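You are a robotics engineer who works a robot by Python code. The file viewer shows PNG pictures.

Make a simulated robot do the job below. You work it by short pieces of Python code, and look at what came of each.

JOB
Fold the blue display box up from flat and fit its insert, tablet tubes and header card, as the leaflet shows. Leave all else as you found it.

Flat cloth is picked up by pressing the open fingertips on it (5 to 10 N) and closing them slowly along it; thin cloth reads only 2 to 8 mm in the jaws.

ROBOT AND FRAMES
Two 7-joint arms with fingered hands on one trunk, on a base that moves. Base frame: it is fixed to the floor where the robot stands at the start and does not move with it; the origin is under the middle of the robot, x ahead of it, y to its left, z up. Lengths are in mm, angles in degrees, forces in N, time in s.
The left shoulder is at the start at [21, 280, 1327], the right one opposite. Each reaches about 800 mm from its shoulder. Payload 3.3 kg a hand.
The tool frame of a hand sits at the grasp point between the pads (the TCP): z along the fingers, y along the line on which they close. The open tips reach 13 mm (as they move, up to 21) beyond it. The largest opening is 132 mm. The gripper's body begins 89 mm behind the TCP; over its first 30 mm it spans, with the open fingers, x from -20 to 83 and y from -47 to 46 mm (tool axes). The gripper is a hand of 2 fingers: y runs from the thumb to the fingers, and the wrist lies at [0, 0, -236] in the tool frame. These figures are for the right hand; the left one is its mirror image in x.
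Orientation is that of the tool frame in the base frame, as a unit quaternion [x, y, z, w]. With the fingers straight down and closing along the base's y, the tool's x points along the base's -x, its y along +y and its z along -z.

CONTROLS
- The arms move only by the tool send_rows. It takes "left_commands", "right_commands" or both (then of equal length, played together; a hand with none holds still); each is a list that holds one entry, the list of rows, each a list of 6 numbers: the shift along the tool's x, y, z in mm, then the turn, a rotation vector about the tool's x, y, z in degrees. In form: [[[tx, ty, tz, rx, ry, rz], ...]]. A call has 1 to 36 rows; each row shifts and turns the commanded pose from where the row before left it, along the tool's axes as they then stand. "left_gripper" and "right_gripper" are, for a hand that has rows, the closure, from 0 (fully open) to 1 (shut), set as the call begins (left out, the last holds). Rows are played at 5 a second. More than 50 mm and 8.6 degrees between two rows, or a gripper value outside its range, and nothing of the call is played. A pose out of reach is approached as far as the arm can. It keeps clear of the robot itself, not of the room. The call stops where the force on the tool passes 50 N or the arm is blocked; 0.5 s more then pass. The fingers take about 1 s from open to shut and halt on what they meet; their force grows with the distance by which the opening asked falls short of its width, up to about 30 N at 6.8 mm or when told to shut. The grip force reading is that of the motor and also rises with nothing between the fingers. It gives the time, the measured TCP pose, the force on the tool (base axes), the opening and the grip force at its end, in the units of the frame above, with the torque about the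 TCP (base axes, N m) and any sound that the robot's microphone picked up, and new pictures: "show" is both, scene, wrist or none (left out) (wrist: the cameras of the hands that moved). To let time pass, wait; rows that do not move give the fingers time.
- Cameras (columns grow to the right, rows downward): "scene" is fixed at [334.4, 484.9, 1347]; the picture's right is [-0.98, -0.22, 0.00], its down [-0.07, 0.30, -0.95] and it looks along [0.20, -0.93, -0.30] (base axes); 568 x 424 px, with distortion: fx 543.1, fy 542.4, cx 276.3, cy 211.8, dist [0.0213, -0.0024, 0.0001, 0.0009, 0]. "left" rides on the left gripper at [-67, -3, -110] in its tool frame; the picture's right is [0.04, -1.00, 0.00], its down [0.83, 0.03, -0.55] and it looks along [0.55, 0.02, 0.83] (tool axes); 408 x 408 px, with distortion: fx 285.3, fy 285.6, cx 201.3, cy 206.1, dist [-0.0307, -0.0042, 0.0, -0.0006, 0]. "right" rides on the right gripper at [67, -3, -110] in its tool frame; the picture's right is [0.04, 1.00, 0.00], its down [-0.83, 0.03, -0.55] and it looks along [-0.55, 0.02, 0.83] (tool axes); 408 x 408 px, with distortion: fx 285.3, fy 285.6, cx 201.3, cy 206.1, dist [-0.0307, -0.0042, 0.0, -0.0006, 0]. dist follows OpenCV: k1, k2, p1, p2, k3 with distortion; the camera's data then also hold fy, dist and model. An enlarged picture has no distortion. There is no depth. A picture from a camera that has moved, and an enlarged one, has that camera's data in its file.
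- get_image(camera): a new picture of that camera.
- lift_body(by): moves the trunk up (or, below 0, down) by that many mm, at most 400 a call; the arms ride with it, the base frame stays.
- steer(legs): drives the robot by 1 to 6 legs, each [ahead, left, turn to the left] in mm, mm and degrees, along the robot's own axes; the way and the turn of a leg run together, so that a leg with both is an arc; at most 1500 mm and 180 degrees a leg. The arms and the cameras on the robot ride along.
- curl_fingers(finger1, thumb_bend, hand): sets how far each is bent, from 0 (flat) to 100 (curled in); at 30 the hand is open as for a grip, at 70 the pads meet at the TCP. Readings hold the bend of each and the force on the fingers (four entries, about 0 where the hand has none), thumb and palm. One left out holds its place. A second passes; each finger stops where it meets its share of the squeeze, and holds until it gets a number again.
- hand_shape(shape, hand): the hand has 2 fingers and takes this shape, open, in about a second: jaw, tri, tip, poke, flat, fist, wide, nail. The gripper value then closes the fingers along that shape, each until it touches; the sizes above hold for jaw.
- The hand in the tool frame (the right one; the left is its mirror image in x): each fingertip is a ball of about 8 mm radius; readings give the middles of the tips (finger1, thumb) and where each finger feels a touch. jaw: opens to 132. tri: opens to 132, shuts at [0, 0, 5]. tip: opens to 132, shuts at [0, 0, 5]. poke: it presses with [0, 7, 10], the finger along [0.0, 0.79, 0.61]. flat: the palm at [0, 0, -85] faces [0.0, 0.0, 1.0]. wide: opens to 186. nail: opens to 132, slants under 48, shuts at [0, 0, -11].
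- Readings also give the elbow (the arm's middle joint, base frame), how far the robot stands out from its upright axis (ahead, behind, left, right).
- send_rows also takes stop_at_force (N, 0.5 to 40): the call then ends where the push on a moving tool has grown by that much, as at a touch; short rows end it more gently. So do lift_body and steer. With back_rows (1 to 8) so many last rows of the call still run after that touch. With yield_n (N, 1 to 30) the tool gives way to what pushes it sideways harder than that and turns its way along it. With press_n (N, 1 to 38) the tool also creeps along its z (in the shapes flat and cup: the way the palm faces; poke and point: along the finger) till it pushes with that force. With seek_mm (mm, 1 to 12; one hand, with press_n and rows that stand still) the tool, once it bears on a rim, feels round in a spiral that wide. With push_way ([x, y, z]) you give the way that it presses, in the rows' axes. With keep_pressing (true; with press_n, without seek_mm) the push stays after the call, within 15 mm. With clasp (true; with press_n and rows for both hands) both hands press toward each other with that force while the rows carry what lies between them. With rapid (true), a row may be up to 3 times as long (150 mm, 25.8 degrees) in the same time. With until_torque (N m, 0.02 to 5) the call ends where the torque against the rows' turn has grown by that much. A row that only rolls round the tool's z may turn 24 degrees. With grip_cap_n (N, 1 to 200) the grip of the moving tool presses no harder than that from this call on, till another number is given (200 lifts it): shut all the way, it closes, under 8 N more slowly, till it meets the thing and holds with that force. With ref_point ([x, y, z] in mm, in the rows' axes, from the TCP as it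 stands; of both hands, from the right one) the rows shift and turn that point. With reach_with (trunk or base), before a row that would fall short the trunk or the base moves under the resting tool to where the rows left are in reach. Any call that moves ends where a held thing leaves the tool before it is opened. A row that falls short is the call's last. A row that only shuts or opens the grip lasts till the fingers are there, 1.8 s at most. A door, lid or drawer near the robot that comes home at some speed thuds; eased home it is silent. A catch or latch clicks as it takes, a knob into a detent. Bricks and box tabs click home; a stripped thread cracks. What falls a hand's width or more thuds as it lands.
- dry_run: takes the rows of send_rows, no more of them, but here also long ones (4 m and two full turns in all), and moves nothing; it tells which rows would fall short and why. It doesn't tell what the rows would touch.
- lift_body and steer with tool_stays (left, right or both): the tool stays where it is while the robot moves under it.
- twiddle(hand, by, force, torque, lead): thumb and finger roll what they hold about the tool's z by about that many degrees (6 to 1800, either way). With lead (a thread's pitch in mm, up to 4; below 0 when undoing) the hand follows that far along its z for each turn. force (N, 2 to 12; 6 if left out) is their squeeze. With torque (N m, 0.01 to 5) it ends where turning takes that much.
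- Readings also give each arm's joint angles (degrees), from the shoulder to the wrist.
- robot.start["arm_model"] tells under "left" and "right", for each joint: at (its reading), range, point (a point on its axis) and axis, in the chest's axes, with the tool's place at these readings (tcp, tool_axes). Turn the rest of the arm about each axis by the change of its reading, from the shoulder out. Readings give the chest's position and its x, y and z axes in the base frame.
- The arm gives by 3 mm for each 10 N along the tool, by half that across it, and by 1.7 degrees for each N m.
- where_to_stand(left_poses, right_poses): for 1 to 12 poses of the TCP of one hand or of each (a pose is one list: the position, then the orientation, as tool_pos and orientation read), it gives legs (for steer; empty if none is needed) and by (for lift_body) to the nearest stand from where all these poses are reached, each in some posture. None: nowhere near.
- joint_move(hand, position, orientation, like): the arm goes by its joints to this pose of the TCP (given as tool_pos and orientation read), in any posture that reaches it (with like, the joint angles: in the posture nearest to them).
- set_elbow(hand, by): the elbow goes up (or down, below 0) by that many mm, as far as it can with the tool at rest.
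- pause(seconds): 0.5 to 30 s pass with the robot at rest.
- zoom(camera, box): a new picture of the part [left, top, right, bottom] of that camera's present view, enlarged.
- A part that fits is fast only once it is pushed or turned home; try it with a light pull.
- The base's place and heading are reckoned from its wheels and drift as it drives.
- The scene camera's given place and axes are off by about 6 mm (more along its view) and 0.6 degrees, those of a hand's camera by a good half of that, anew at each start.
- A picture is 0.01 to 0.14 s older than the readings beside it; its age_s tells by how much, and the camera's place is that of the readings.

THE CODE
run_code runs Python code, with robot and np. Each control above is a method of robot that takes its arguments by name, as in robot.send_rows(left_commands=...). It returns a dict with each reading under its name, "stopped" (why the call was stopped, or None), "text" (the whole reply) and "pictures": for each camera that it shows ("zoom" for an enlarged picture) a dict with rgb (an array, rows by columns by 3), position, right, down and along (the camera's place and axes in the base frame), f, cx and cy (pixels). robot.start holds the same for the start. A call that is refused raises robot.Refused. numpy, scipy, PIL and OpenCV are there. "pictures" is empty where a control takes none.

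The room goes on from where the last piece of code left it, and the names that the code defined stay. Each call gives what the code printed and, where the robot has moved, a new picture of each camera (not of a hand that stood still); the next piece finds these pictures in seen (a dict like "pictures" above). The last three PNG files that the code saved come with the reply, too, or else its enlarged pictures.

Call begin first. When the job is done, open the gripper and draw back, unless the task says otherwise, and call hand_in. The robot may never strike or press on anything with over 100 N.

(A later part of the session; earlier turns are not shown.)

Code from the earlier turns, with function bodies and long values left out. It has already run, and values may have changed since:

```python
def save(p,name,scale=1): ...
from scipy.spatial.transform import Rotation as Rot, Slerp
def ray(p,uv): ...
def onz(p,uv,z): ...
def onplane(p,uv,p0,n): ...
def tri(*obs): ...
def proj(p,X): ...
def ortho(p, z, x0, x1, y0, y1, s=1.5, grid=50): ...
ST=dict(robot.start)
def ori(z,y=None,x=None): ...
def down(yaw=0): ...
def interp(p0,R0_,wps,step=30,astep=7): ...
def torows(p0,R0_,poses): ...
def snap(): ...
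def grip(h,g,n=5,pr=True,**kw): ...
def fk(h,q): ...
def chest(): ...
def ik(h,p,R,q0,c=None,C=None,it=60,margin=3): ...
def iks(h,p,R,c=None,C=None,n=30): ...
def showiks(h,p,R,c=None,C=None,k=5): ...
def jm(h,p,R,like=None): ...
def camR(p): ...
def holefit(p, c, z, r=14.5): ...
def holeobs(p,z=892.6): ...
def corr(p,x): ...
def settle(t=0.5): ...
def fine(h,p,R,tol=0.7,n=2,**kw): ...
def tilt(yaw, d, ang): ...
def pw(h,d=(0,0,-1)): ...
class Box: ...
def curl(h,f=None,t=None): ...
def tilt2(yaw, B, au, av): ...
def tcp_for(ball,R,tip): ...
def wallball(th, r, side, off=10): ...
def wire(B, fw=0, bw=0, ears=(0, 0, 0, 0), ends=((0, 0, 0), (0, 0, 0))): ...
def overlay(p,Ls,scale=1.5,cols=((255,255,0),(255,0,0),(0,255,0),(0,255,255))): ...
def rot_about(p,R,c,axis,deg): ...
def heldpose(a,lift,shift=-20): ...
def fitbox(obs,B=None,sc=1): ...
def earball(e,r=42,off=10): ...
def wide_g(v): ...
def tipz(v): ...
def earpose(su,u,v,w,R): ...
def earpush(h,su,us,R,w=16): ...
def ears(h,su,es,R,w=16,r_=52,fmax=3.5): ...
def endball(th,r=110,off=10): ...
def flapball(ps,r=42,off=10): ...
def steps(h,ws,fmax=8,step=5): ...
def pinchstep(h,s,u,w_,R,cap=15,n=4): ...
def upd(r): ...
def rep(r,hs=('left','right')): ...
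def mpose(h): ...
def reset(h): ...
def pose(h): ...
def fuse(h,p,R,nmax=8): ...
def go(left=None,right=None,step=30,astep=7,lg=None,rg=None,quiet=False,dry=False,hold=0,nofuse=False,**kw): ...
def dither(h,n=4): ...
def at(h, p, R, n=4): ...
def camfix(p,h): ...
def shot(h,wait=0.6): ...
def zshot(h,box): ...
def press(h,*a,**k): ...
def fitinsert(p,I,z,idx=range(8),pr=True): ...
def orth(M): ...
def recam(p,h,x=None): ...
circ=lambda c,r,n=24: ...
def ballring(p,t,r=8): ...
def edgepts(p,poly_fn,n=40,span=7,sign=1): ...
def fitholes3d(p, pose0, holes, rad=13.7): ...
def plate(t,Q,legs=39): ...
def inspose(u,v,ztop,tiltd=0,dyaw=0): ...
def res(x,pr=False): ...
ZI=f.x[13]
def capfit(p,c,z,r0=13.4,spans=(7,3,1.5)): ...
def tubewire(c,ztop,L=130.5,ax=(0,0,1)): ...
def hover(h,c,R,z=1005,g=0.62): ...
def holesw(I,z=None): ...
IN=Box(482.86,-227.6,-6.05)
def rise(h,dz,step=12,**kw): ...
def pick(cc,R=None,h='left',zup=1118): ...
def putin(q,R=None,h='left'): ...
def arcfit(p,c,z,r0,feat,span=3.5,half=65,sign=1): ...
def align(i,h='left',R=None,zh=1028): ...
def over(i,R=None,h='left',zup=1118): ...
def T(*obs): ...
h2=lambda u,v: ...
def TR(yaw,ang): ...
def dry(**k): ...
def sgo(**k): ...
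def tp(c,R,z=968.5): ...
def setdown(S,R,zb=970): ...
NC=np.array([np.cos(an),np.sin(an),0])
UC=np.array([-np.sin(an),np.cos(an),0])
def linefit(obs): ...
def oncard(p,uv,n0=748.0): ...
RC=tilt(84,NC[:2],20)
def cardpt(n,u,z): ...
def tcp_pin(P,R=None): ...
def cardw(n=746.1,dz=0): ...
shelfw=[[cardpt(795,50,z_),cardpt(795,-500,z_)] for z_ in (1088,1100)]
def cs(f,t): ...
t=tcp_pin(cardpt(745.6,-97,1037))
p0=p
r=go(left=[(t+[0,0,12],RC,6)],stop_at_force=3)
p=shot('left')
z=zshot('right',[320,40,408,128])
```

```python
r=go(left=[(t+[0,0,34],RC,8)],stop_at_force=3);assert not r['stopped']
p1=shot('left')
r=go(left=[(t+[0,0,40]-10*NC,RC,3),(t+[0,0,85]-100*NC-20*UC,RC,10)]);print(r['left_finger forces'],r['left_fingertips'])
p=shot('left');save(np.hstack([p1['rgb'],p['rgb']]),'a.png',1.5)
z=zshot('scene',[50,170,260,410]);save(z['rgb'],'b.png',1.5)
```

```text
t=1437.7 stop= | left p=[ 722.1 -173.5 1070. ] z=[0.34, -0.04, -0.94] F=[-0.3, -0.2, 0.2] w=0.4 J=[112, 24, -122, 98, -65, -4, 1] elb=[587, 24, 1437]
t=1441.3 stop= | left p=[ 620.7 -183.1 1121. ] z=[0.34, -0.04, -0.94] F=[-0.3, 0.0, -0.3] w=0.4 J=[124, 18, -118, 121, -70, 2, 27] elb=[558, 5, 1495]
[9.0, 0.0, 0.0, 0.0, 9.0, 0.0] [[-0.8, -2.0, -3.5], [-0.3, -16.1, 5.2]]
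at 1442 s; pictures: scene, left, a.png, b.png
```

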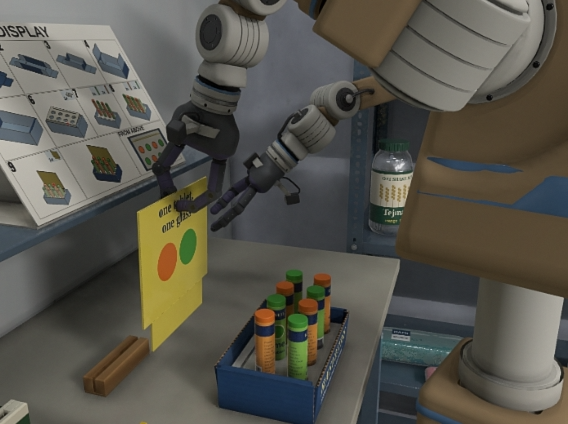

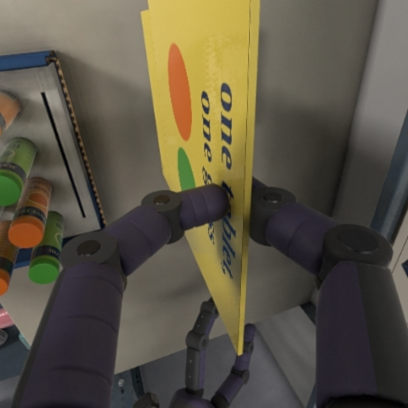

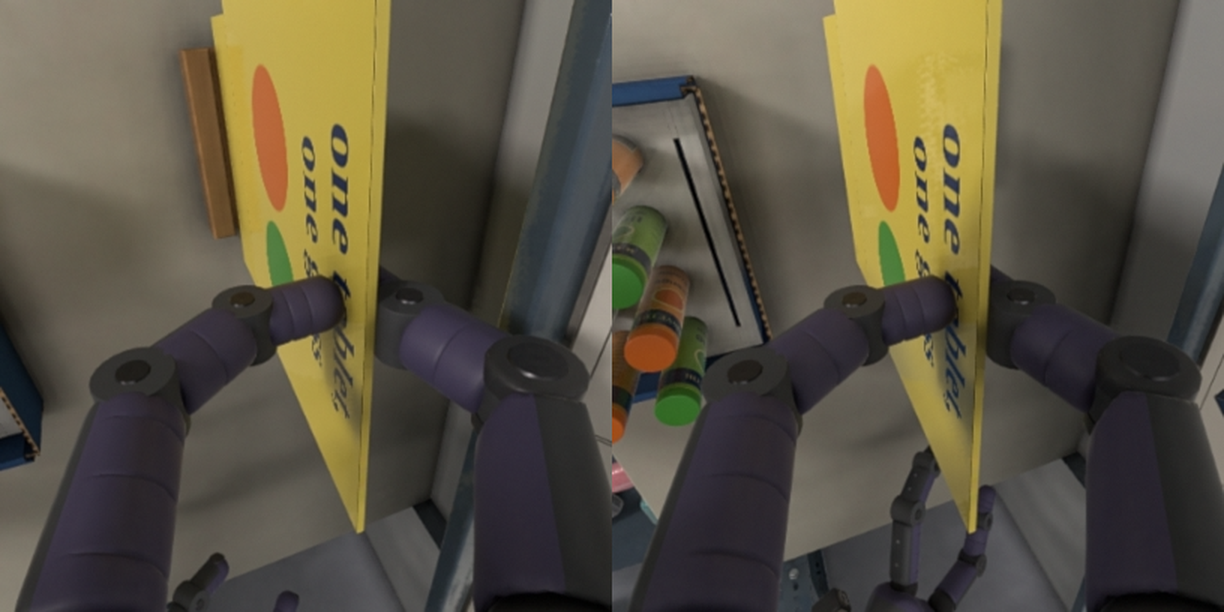

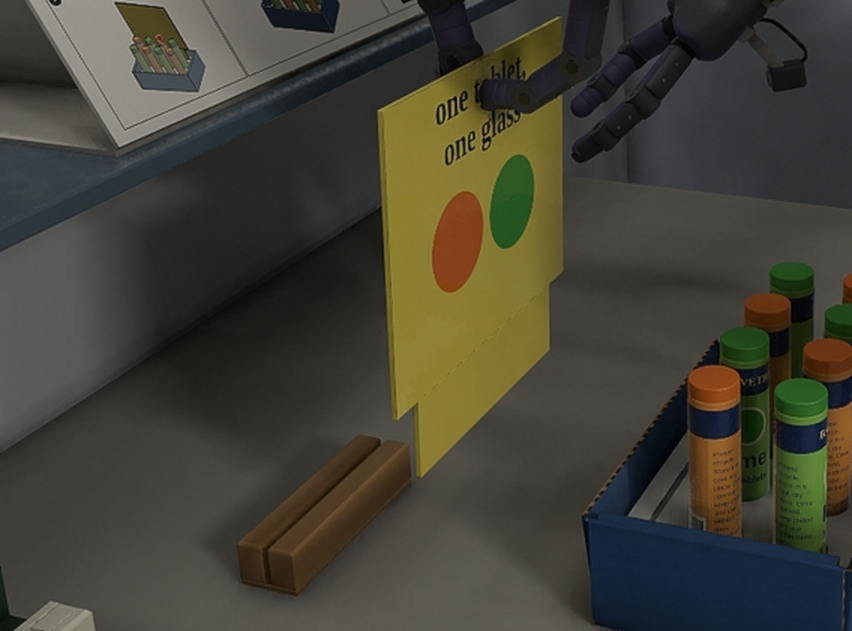

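```python
TPICK=t.copy()
# card model in the tool frame (front face), from its pose in the stand
def c2tool(X): return RC.inv().apply(np.array(X)-TPICK)
TABL=c2tool(cardpt(748,-22,857));TABR=c2tool(cardpt(748,-173,857))
sgo(right=[([620,-500,1050],TR(12,32))],rg=0.7,step=20,quiet=True)
mid=(TABL+TABR)/2
def tcp_tab(X,R=None): R=RC if R is None else R; return np.array(X)-R.apply(mid)
def INp(u,v,z): X=IN(u,v);X[2]=z;return X
t2=tcp_tab(INp(0,60,940))
sgo(left=[(t2,RC)],step=12);at('left',t2,RC,4)
z1=zshot('left',[110,0,180,70]);z2=zshot('left',[125,130,195,200]);p=shot('left')
def tabw(P,R): return [[P+R.apply(TABL)+[0,0,42],P+R.apply(TABL),P+R.apply(TABR),P+R.apply(TABR)+[0,0,42]]]
slotw=lambda:[[INp(u,v,ZI) for u,v in ((77,46.2),(77,50.8),(-77,50.8),(-77,46.2),(77,46.2))]]
P,R=pose('left')
save(overlay(p,[tabw(P,R),slotw()],2,cols=((255,0,0),(0,255,255))),'a.png')
save(np.hstack([overlay(z_,[tabw(P,R),slotw()],2,cols=((255,0,0),(0,255,255))) for z_ in (z1,z2)]),'b.png')
```

```text
every row is in reach
every row is in reach
t=1446.3 stop= | left p=[ 530.9 -232.4 1119.1] z=[0.34, -0.04, -0.94] F=[0.6, 0.2, -0.5] w=0.4 J=[127, 1, -112, 125, -68, 6, 49] elb=[517, -79, 1514]
at 1448 s; pictures: scene, right, left, a.png, b.png
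```

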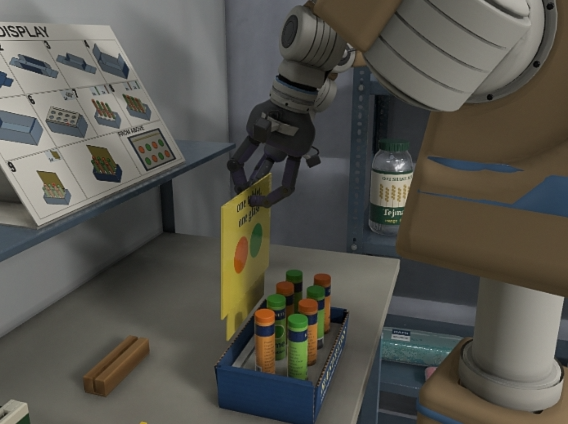

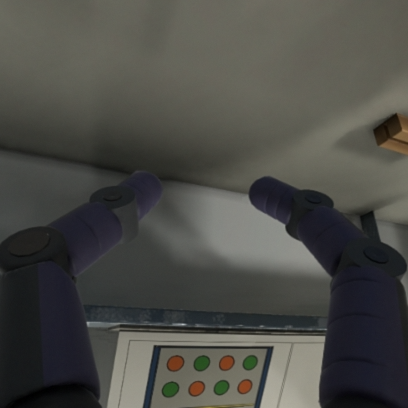

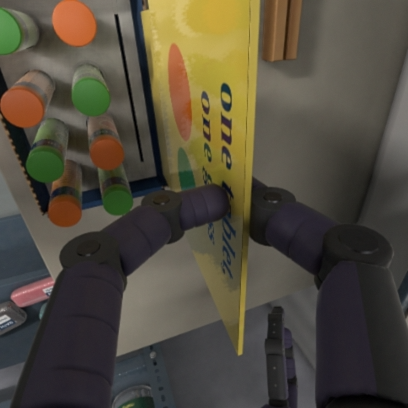

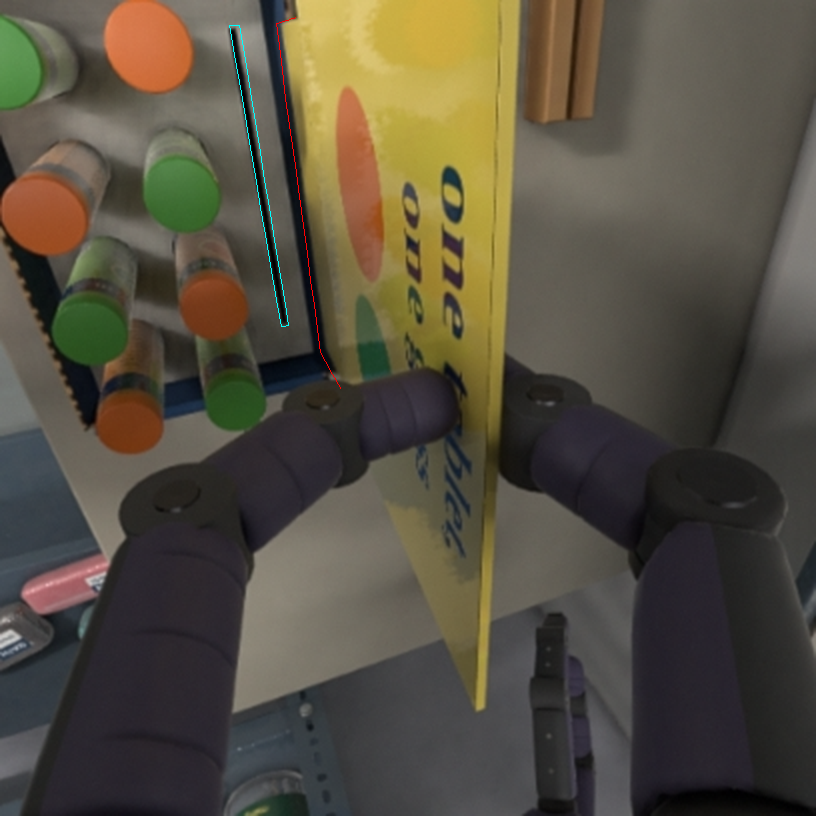

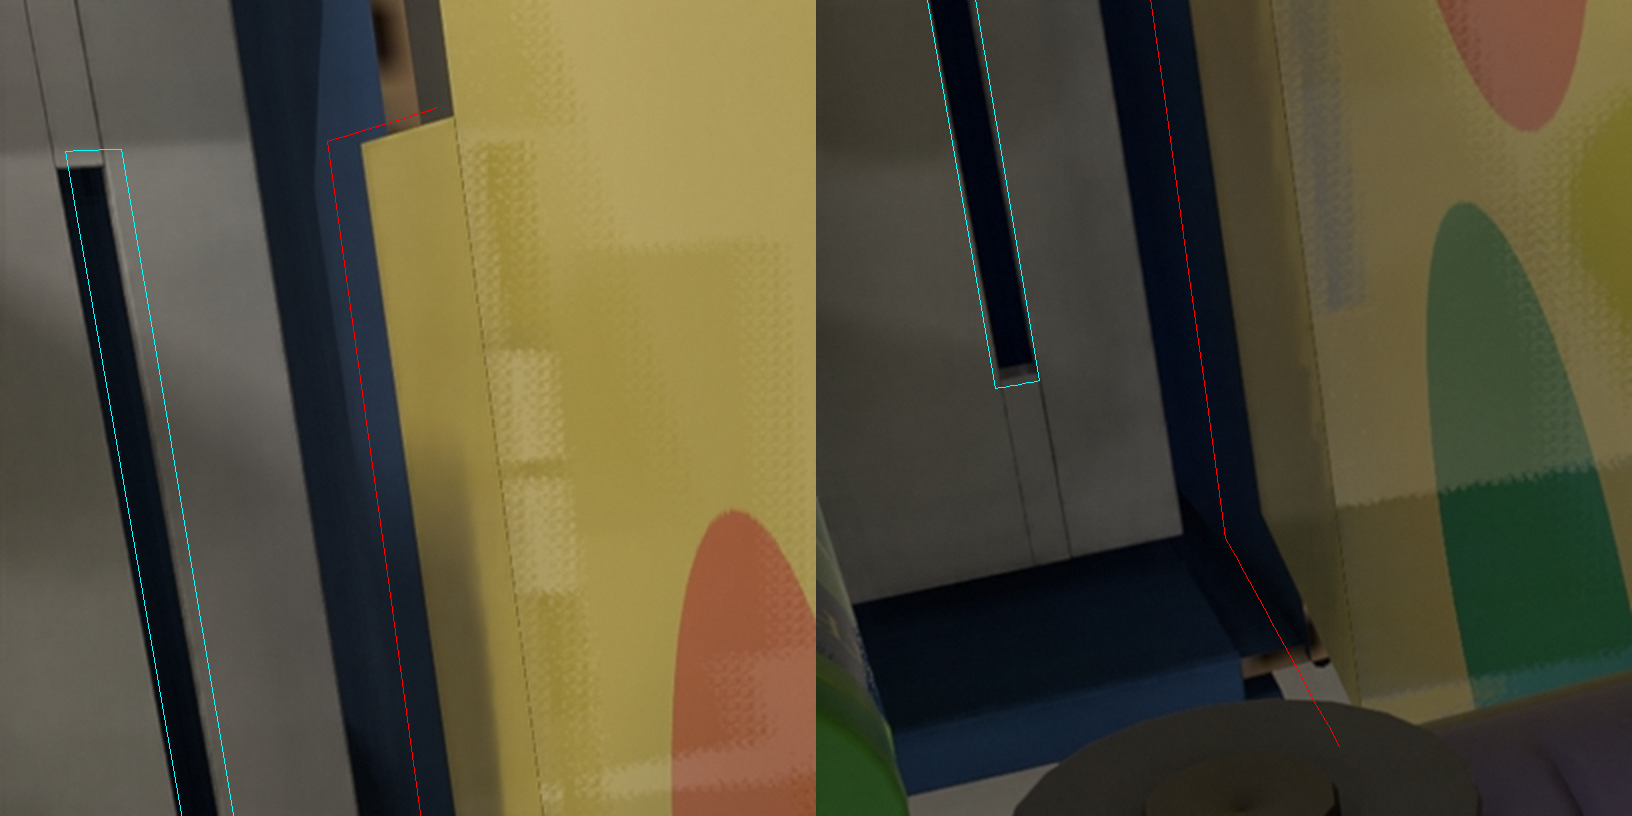

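```python
def uvz(X): 
    d=np.array(X)-IN(0,0);return np.array([d[:2]@np.array(IN(1,0)-IN(0,0))[:2],d[:2]@np.array(IN(0,1)-IN(0,0))[:2],X[2]]).round(2)
np.set_printoptions(precision=2,suppress=True)
for nm,z_,uv in (('slot L front',z1,(56,167)),('slot L back',z1,(108,165)),('slot R front',z2,(184,381)),('slot R back',z2,(222,376))):
    print(nm,uvz(onz(z_,h2(*uv),ZI)))
for zz in (936,940,944):
    print(zz,uvz(onz(z1,h2(361,144),zz)),uvz(onz(z2,h2(446,516),zz)))
Rr=tilt(50,[np.cos(np.radians(62)),np.sin(np.radians(62))],22)
tr=INp(-200,52,1030)
if dry(right=[(tr,Rr)]):
    go(right=[(tr,Rr)],rg=0.35,step=15)
    at('right',tr,Rr,3)
    pr=shot('right');P,R=pose('left');save(overlay(pr,[tabw(P,R),slotw()],2,cols=((255,0,0),(0,255,255))),'a.png')
```

```text
slot L front [ 75.96  45.23 893.3 ]
slot L back [ 75.95  49.47 893.3 ]
slot R front [-76.24  46.75 893.3 ]
slot R back [-76.45  50.72 893.3 ]
936 [ 75.23  63.14 936.  ] [-76.16  64.51 936.  ]
940 [ 75.09  62.43 940.  ] [-74.17  63.79 940.  ]
944 [ 74.95  61.72 944.  ] [-72.17  63.06 944.  ]
every row is in reach
t=1451.3 stop= | right p=[ 513.49 -432.12 1029.63] z=[0.18, 0.33, -0.93] F=[-0.3, 0.0, -0.1] w=82.2 J=[88, 21, -96, 92, -62, 3, -4] elb=[294, -650, 1337]
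at 1454 s; pictures: scene, right, a.png
```

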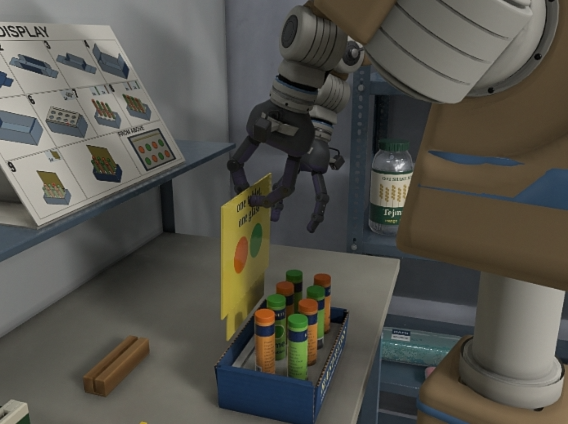

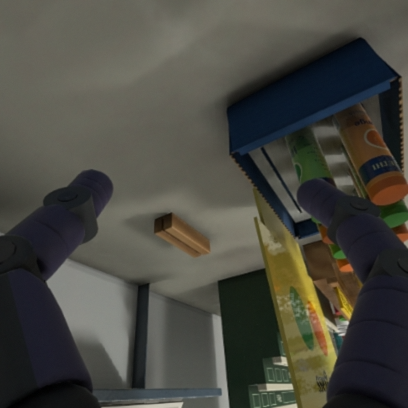

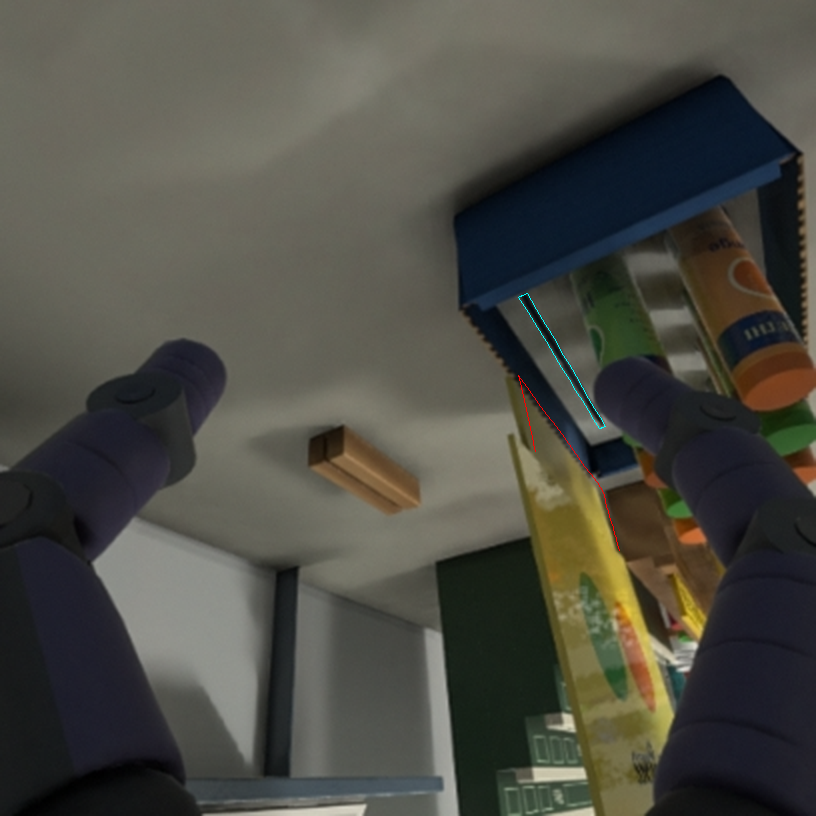

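```python
eu=IN(1,0)-IN(0,0);ev=IN(0,1)-IN(0,0)
P,R=pose('left');P=np.array(P)
TABL=R.inv().apply(onz(z1,h2(361,144),938.7)-P);TABR=R.inv().apply(onz(z2,h2(446,516),938.7)-P)
t3=P-16.8*ev-0.35*eu
r=go(left=[(t3,R,4),(t3+[0,0,-41],R,8)],stop_at_force=2,nofuse=True)
settle(0.6)
z1=zshot('left',[120,0,170,50]);z2=zshot('left',[135,150,185,200]);z3=zshot('right',[238,125,298,185])
P,R=pose('left')
save(np.hstack([overlay(z_,[tabw(P,R)],1.5,cols=((255,0,0),(0,255,255))) for z_ in (z1,z2)]),'a.png');save(z3['rgb'],'b.png',2)
```

```text
t=1456.6 stop= | left p=[ 514.28 -230.91 1078.02] z=[0.34, -0.04, -0.94] F=[-0.1, 0.8, -0.1] w=0.3 J=[120, -4, -115, 127, -68, -3, 55] elb=[522, -105, 1488]
at 1457 s; pictures: scene, left, a.png, b.png
```

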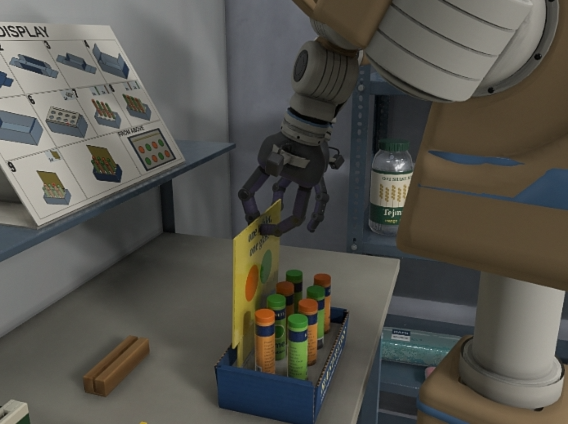

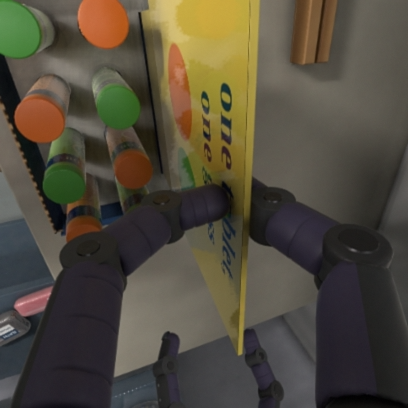

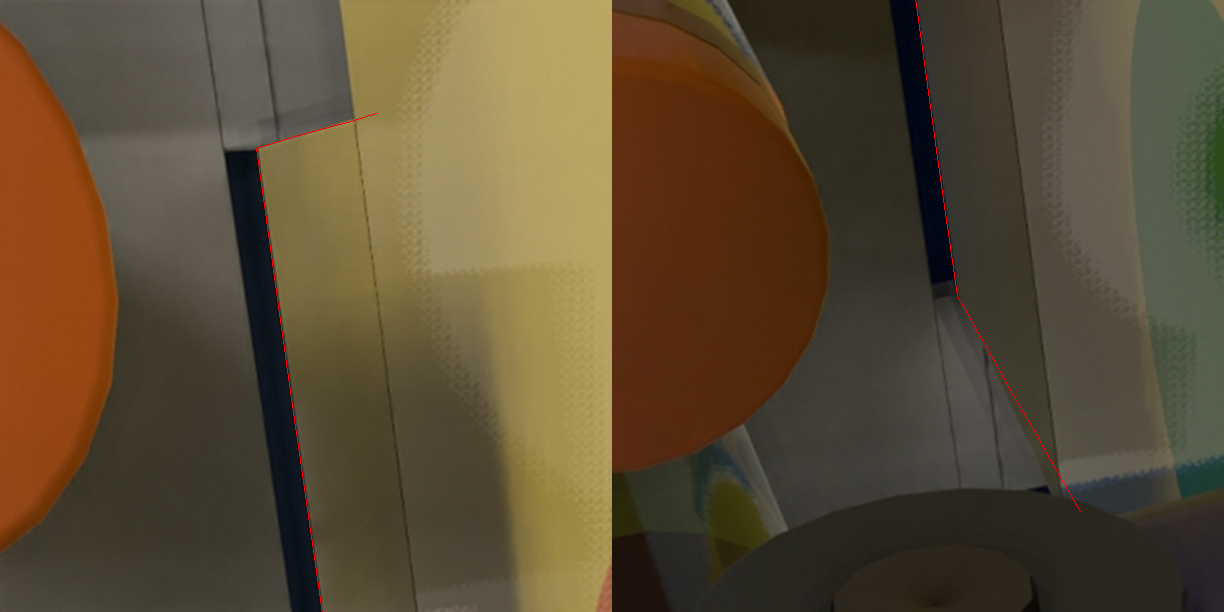

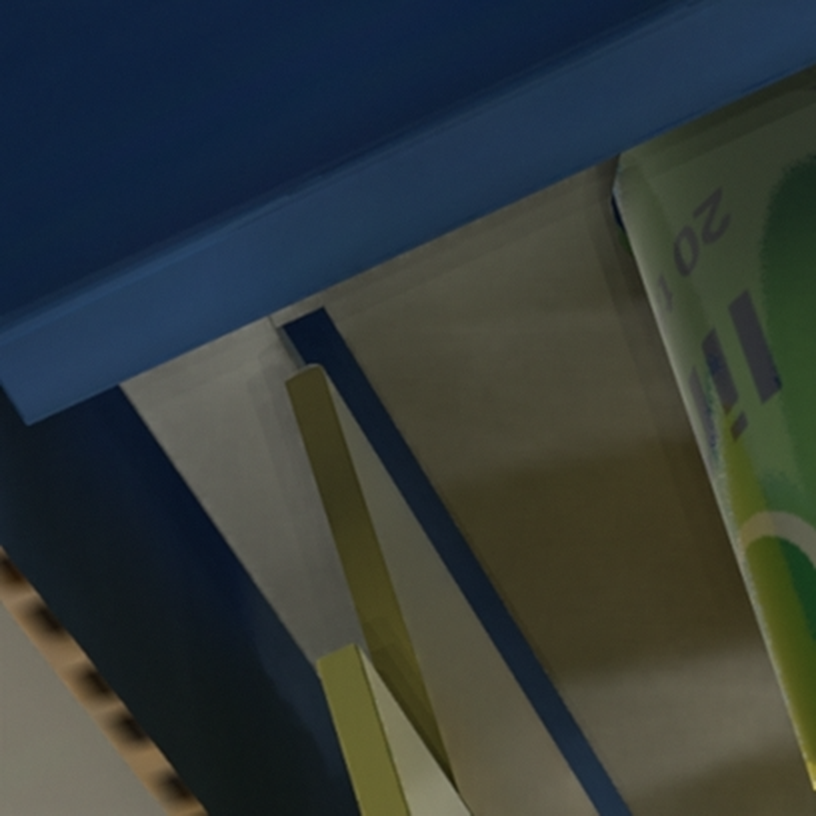

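```python
h15=lambda u,v:((u+.5)/1.5-.5,(v+.5)/1.5-.5)
def rel(views):
    # views: (picture, slot corner px, tab corner px); tab corner relative to the slot corner, in u,v,z
    A=np.zeros((3,3));b=np.zeros(3);rs=[]
    for p_,s,t_ in views:
        S_=onz(p_,s,ZI);o,d=ray(p_,t_);o=o-S_;M=np.eye(3)-np.outer(d,d);A+=M;b+=M@o;rs.append((o,M))
    X=np.linalg.solve(A,b);return np.array([X@eu,X@ev,X[2]]),[round(float(np.linalg.norm(M@(X-o))),2) for o,M in rs]
d,e=rel([(z2,h15(321,298),h15(345,293)),(z3,h2(324,308),h2(321,364))]);print('right end',d,e)
a=onz(z1,h15(225,150),ZI);b=onz(z1,h15(258,149),ZI+d[2]);print('left end',(b-a)@eu,(b-a)@ev)
print('slot width',(onz(z1,h15(279,148),ZI)-a)@ev,(onz(z3,h2(277,327),ZI)-onz(z3,h2(324,308),ZI))@ev,'card',(onz(z3,h2(287,381),ZI+d[2])-onz(z3,h2(321,364),ZI+d[2]))@ev)
```

```text
right end [1.79 1.62 3.55] [0.01, 0.01]
left end -0.14016085687701202 1.7149906152566632
slot width 3.849793825813014 3.764129169491805 card 2.8577232425512458
at 1457 s; pictures: none, as the robot has not moved
```

```python
P,R=pose('left');t4=np.array(P)-1.2*ev-0.8*eu
r=go(left=[(t4,R,2),(t4+[0,0,-2.3],R,2)],stop_at_force=2,nofuse=True,hold=1)
settle(0.6)
z1=zshot('left',[120,0,170,50]);z2=zshot('left',[135,150,185,200]);z3=zshot('right',[238,125,298,185])
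save(np.hstack([z1['rgb'],z2['rgb']]),'a.png',1.5);save(z3['rgb'],'b.png',2)
```

```text
t=1458.4 stop= | left p=[ 513.01 -231.58 1075.72] z=[0.34, -0.04, -0.94] F=[0.5, 0.4, -0.3] w=0.3 J=[120, -5, -115, 126, -68, -3, 55] elb=[522, -109, 1486]
at 1459 s; pictures: scene, a.png, b.png
```

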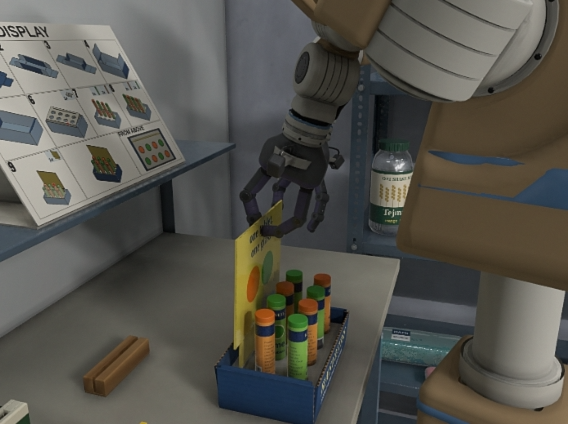

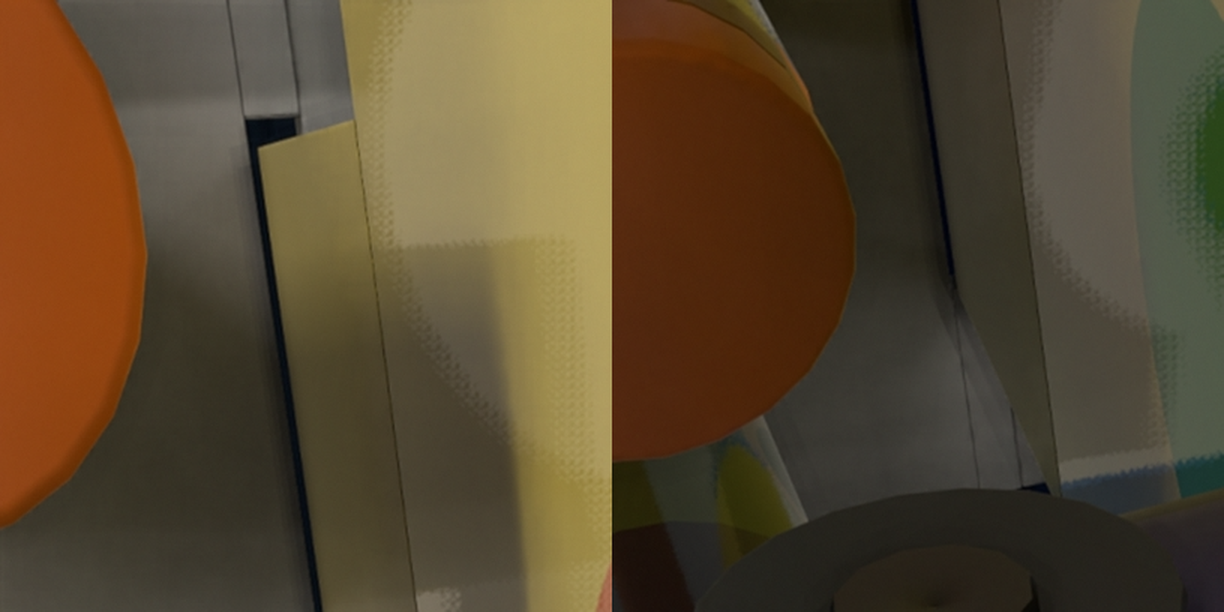

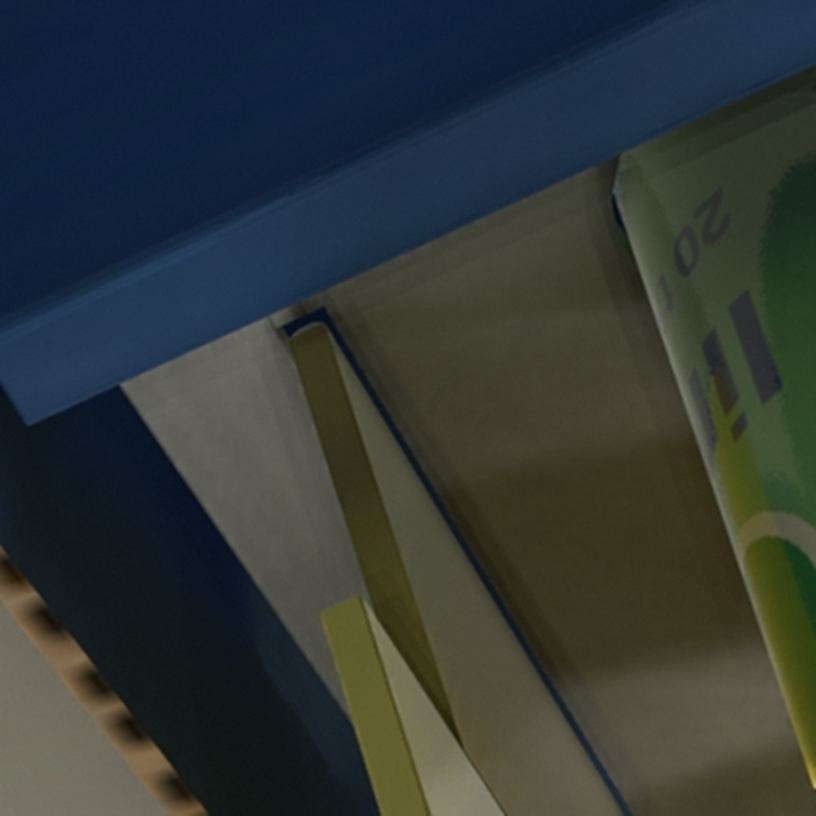

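```python
P,R=pose('left');t5=np.array(P)+0.8*eu-0.1*ev
r=go(left=[(t5,R,2),(t5,R,1),(t5+[0,0,-8],R,8)],stop_at_force=2,nofuse=True)
settle(0.6)
z1=zshot('left',[120,0,170,50]);z2=zshot('left',[135,150,185,200]);z3=zshot('right',[238,125,298,185])
save(np.hstack([z1['rgb'],z2['rgb']]),'a.png',1.5);save(z3['rgb'],'b.png',1.5)
```

```text
t=1461.3 stop= | left p=[ 512.99 -230.78 1067.72] z=[0.34, -0.04, -0.94] F=[-0.2, -0.6, 0.1] w=0.3 J=[118, -5, -116, 126, -68, -4, 56] elb=[522, -111, 1479]
at 1462 s; pictures: scene, left, a.png, b.png
```

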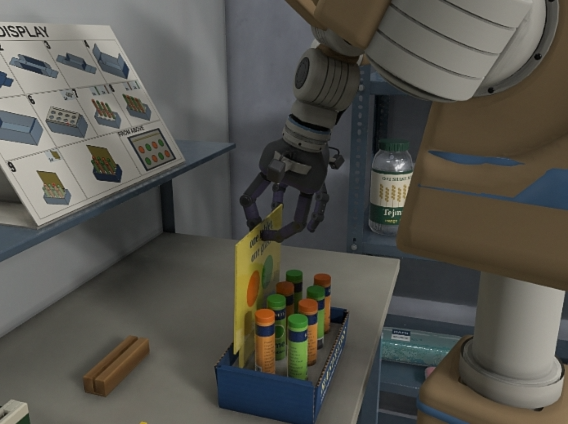

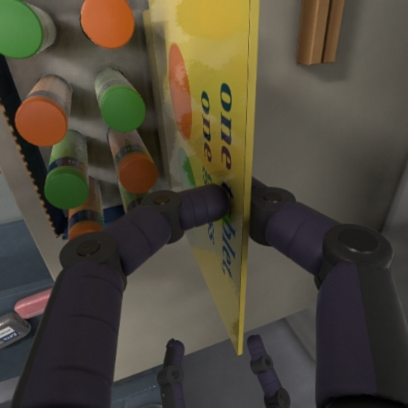

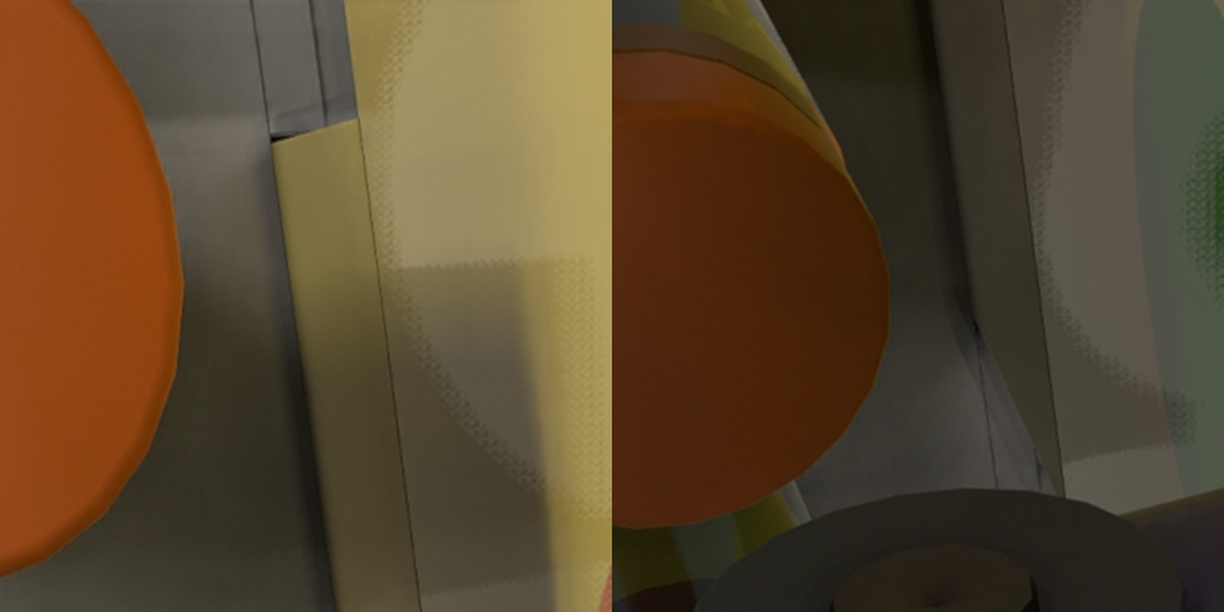

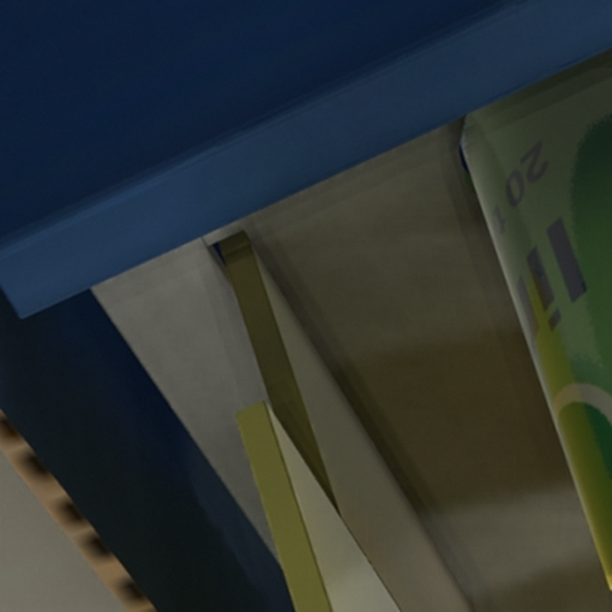

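```python
P,R=pose('left');P=np.array(P);piv=INp(0,47.8,ZI)
Q=Rot.from_rotvec(np.cross([0,0,1],ev)*np.radians(1.4))
P6=piv+Q.apply(P-piv)+0.3*ev;R6_=Q*R;print(P6-P)
r=go(left=[(P6+[0,0,-3],R6_,4),(P6+[0,0,-20],R6_,8)],stop_at_force=2.5,nofuse=True)
settle(0.6)
z1=zshot('left',[115,0,185,70]);z3=zshot('right',[228,115,308,195])
save(np.hstack([z1['rgb'],z3['rgb']]),'a.png',1.8)
```

```text
[ 4.54 -0.48  0.38]
t=1464.7 stop= | left p=[ 517.53 -231.26 1048.09] z=[0.32, -0.03, -0.95] F=[-0.3, 0.3, 0.0] w=0.3 J=[115, -4, -119, 124, -66, -6, 52] elb=[531, -108, 1462]
at 1465 s; pictures: scene, left, a.png
```

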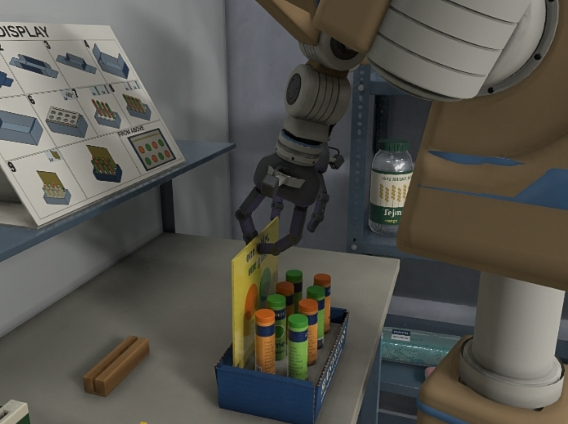

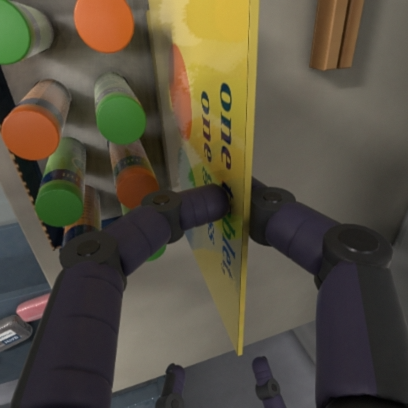

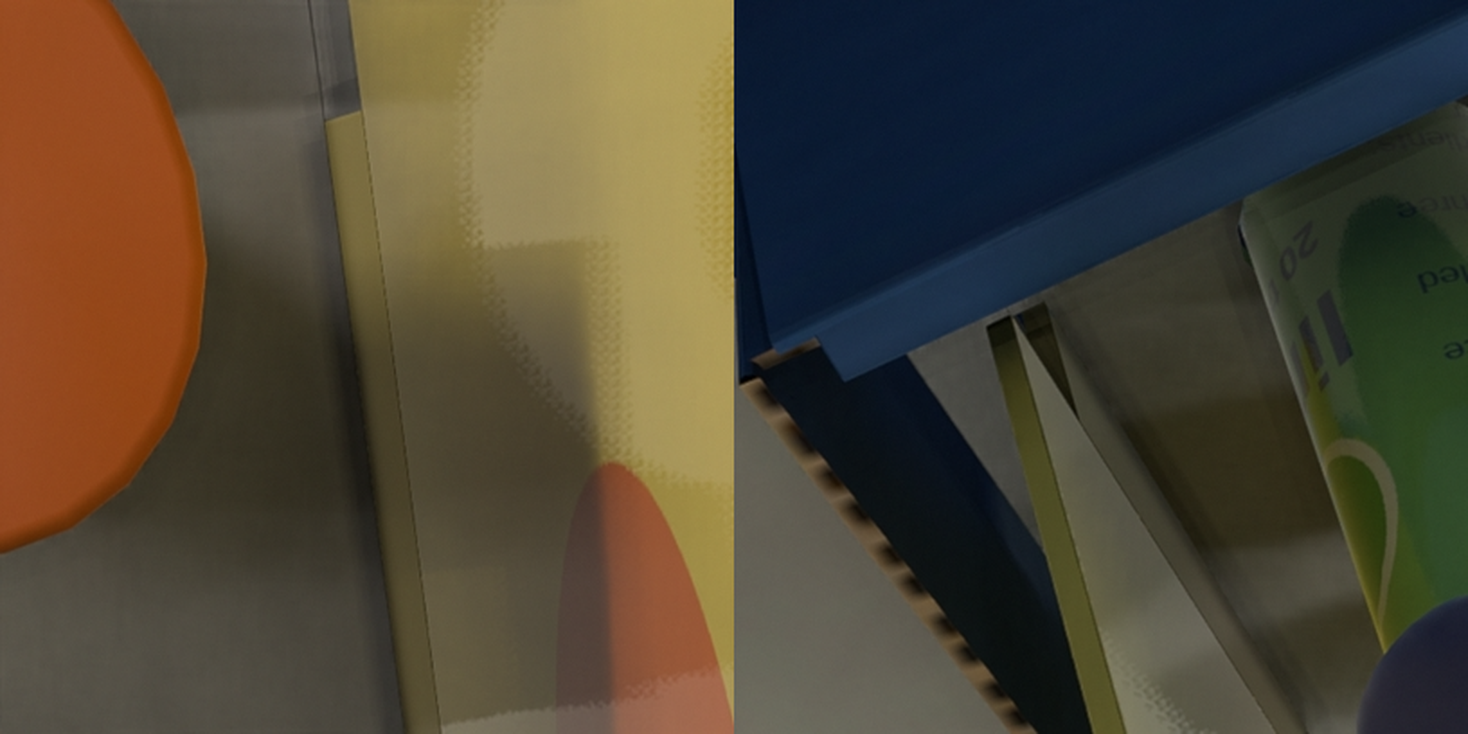

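```python
P,R=pose('left');P=np.array(P)
r=go(left=[(P+[0,0,-9],R,4),(P+[0,0,-18],R,9)],stop_at_force=3.5,nofuse=True)
settle(0.6);print(ST['left_finger forces'],ST['left_force'])
z1=zshot('left',[115,0,185,70]);z3=zshot('right',[228,115,308,195])
save(np.hstack([z1['rgb'],z3['rgb']]),'a.png',1.8)
```

```text
t=1467.9 stop=stopped in row 11 (left hand): the force on the tool changed by as much as was asked; the  | left p=[ 517.5 -231.  1035.8] z=[0.32, -0.03, -0.95] F=[-0.3, 0.4, 1.0] w=0.4 J=[113, -5, -120, 122, -66, -8, 52] elb=[533, -116, 1451]
[9.3, 0.2, 0.0, 0.1, 9.3, 0.0] [0.5, 0.3, 1.2]
at 1469 s; pictures: scene, left, a.png
```

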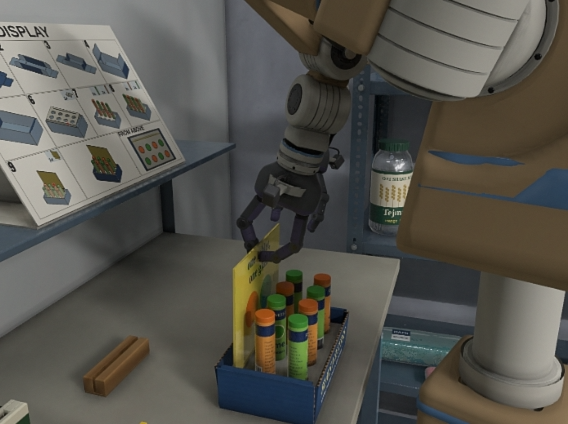

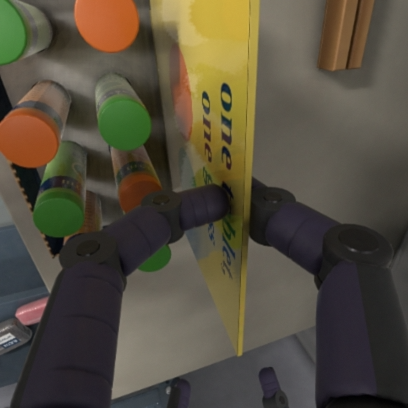

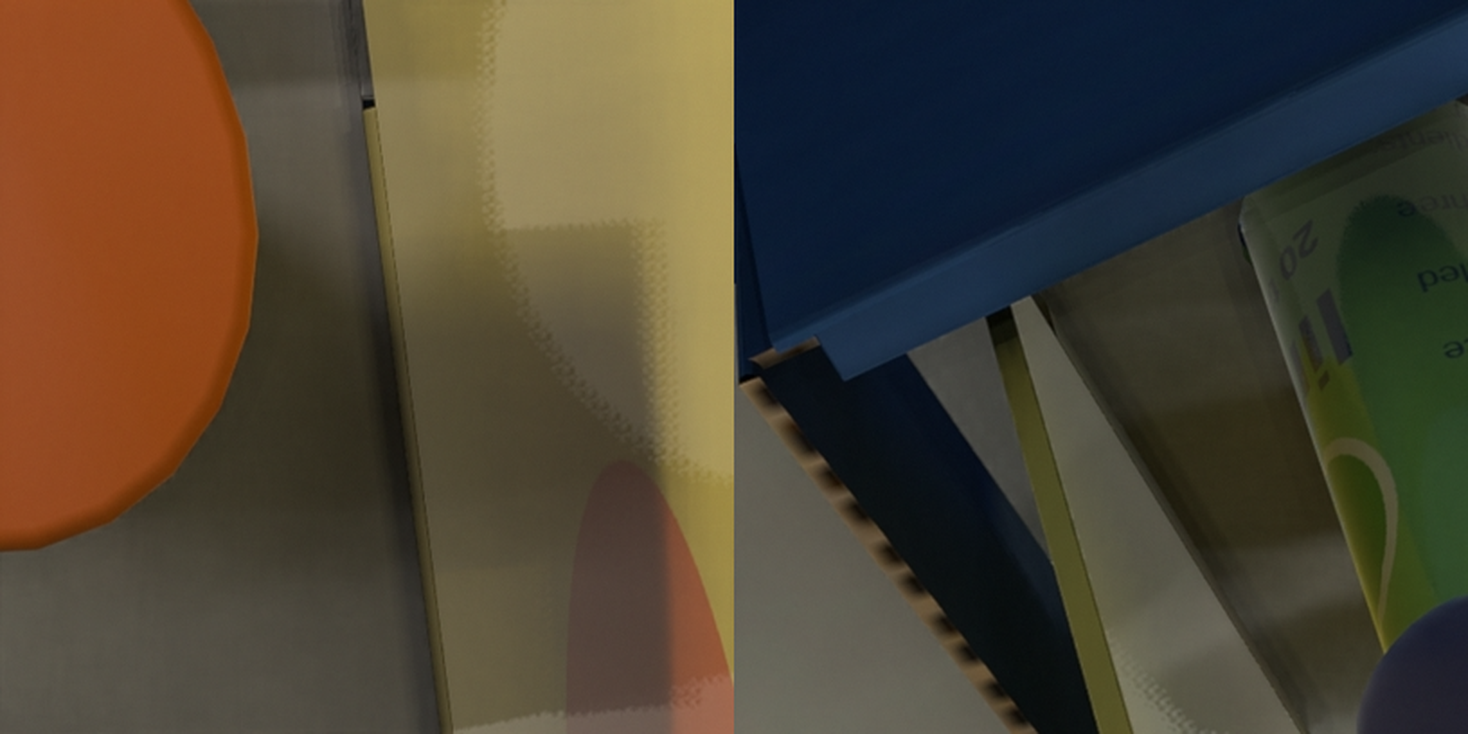

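```python
cs(74,63.5);cs(69,60)
p1=shot('left')
r=rise('left',55,step=8,stop_at_force=3)
settle(1.0)
p=shot('left');save(np.hstack([p1['rgb'],p['rgb']]),'a.png',1.5)
z=zshot('scene',[190,210,370,424]);save(z['rgb'],'b.png',2)
```

```text
74 63.5 [74.0, 63.0] [[-0.3, 2.3, 0.6], [0.4, -19.8, 4.5]] [0.0, 0.1, 0.1, 0.1, 0.0, 0.0] None [-0.8, -0.9, -0.4] [-0.01, 0.02, 0.01]
69 60 [69.0, 60.0] [[0.0, 8.6, 5.6], [-0.4, -24.7, 4.6]] [0.0, 0.0, 0.1, 0.1, 0.0, 0.1] None [0.2, -0.1, -0.8] [-0.03, 0.04, 0.01]
at 1476 s; pictures: scene, left, a.png, b.png
```

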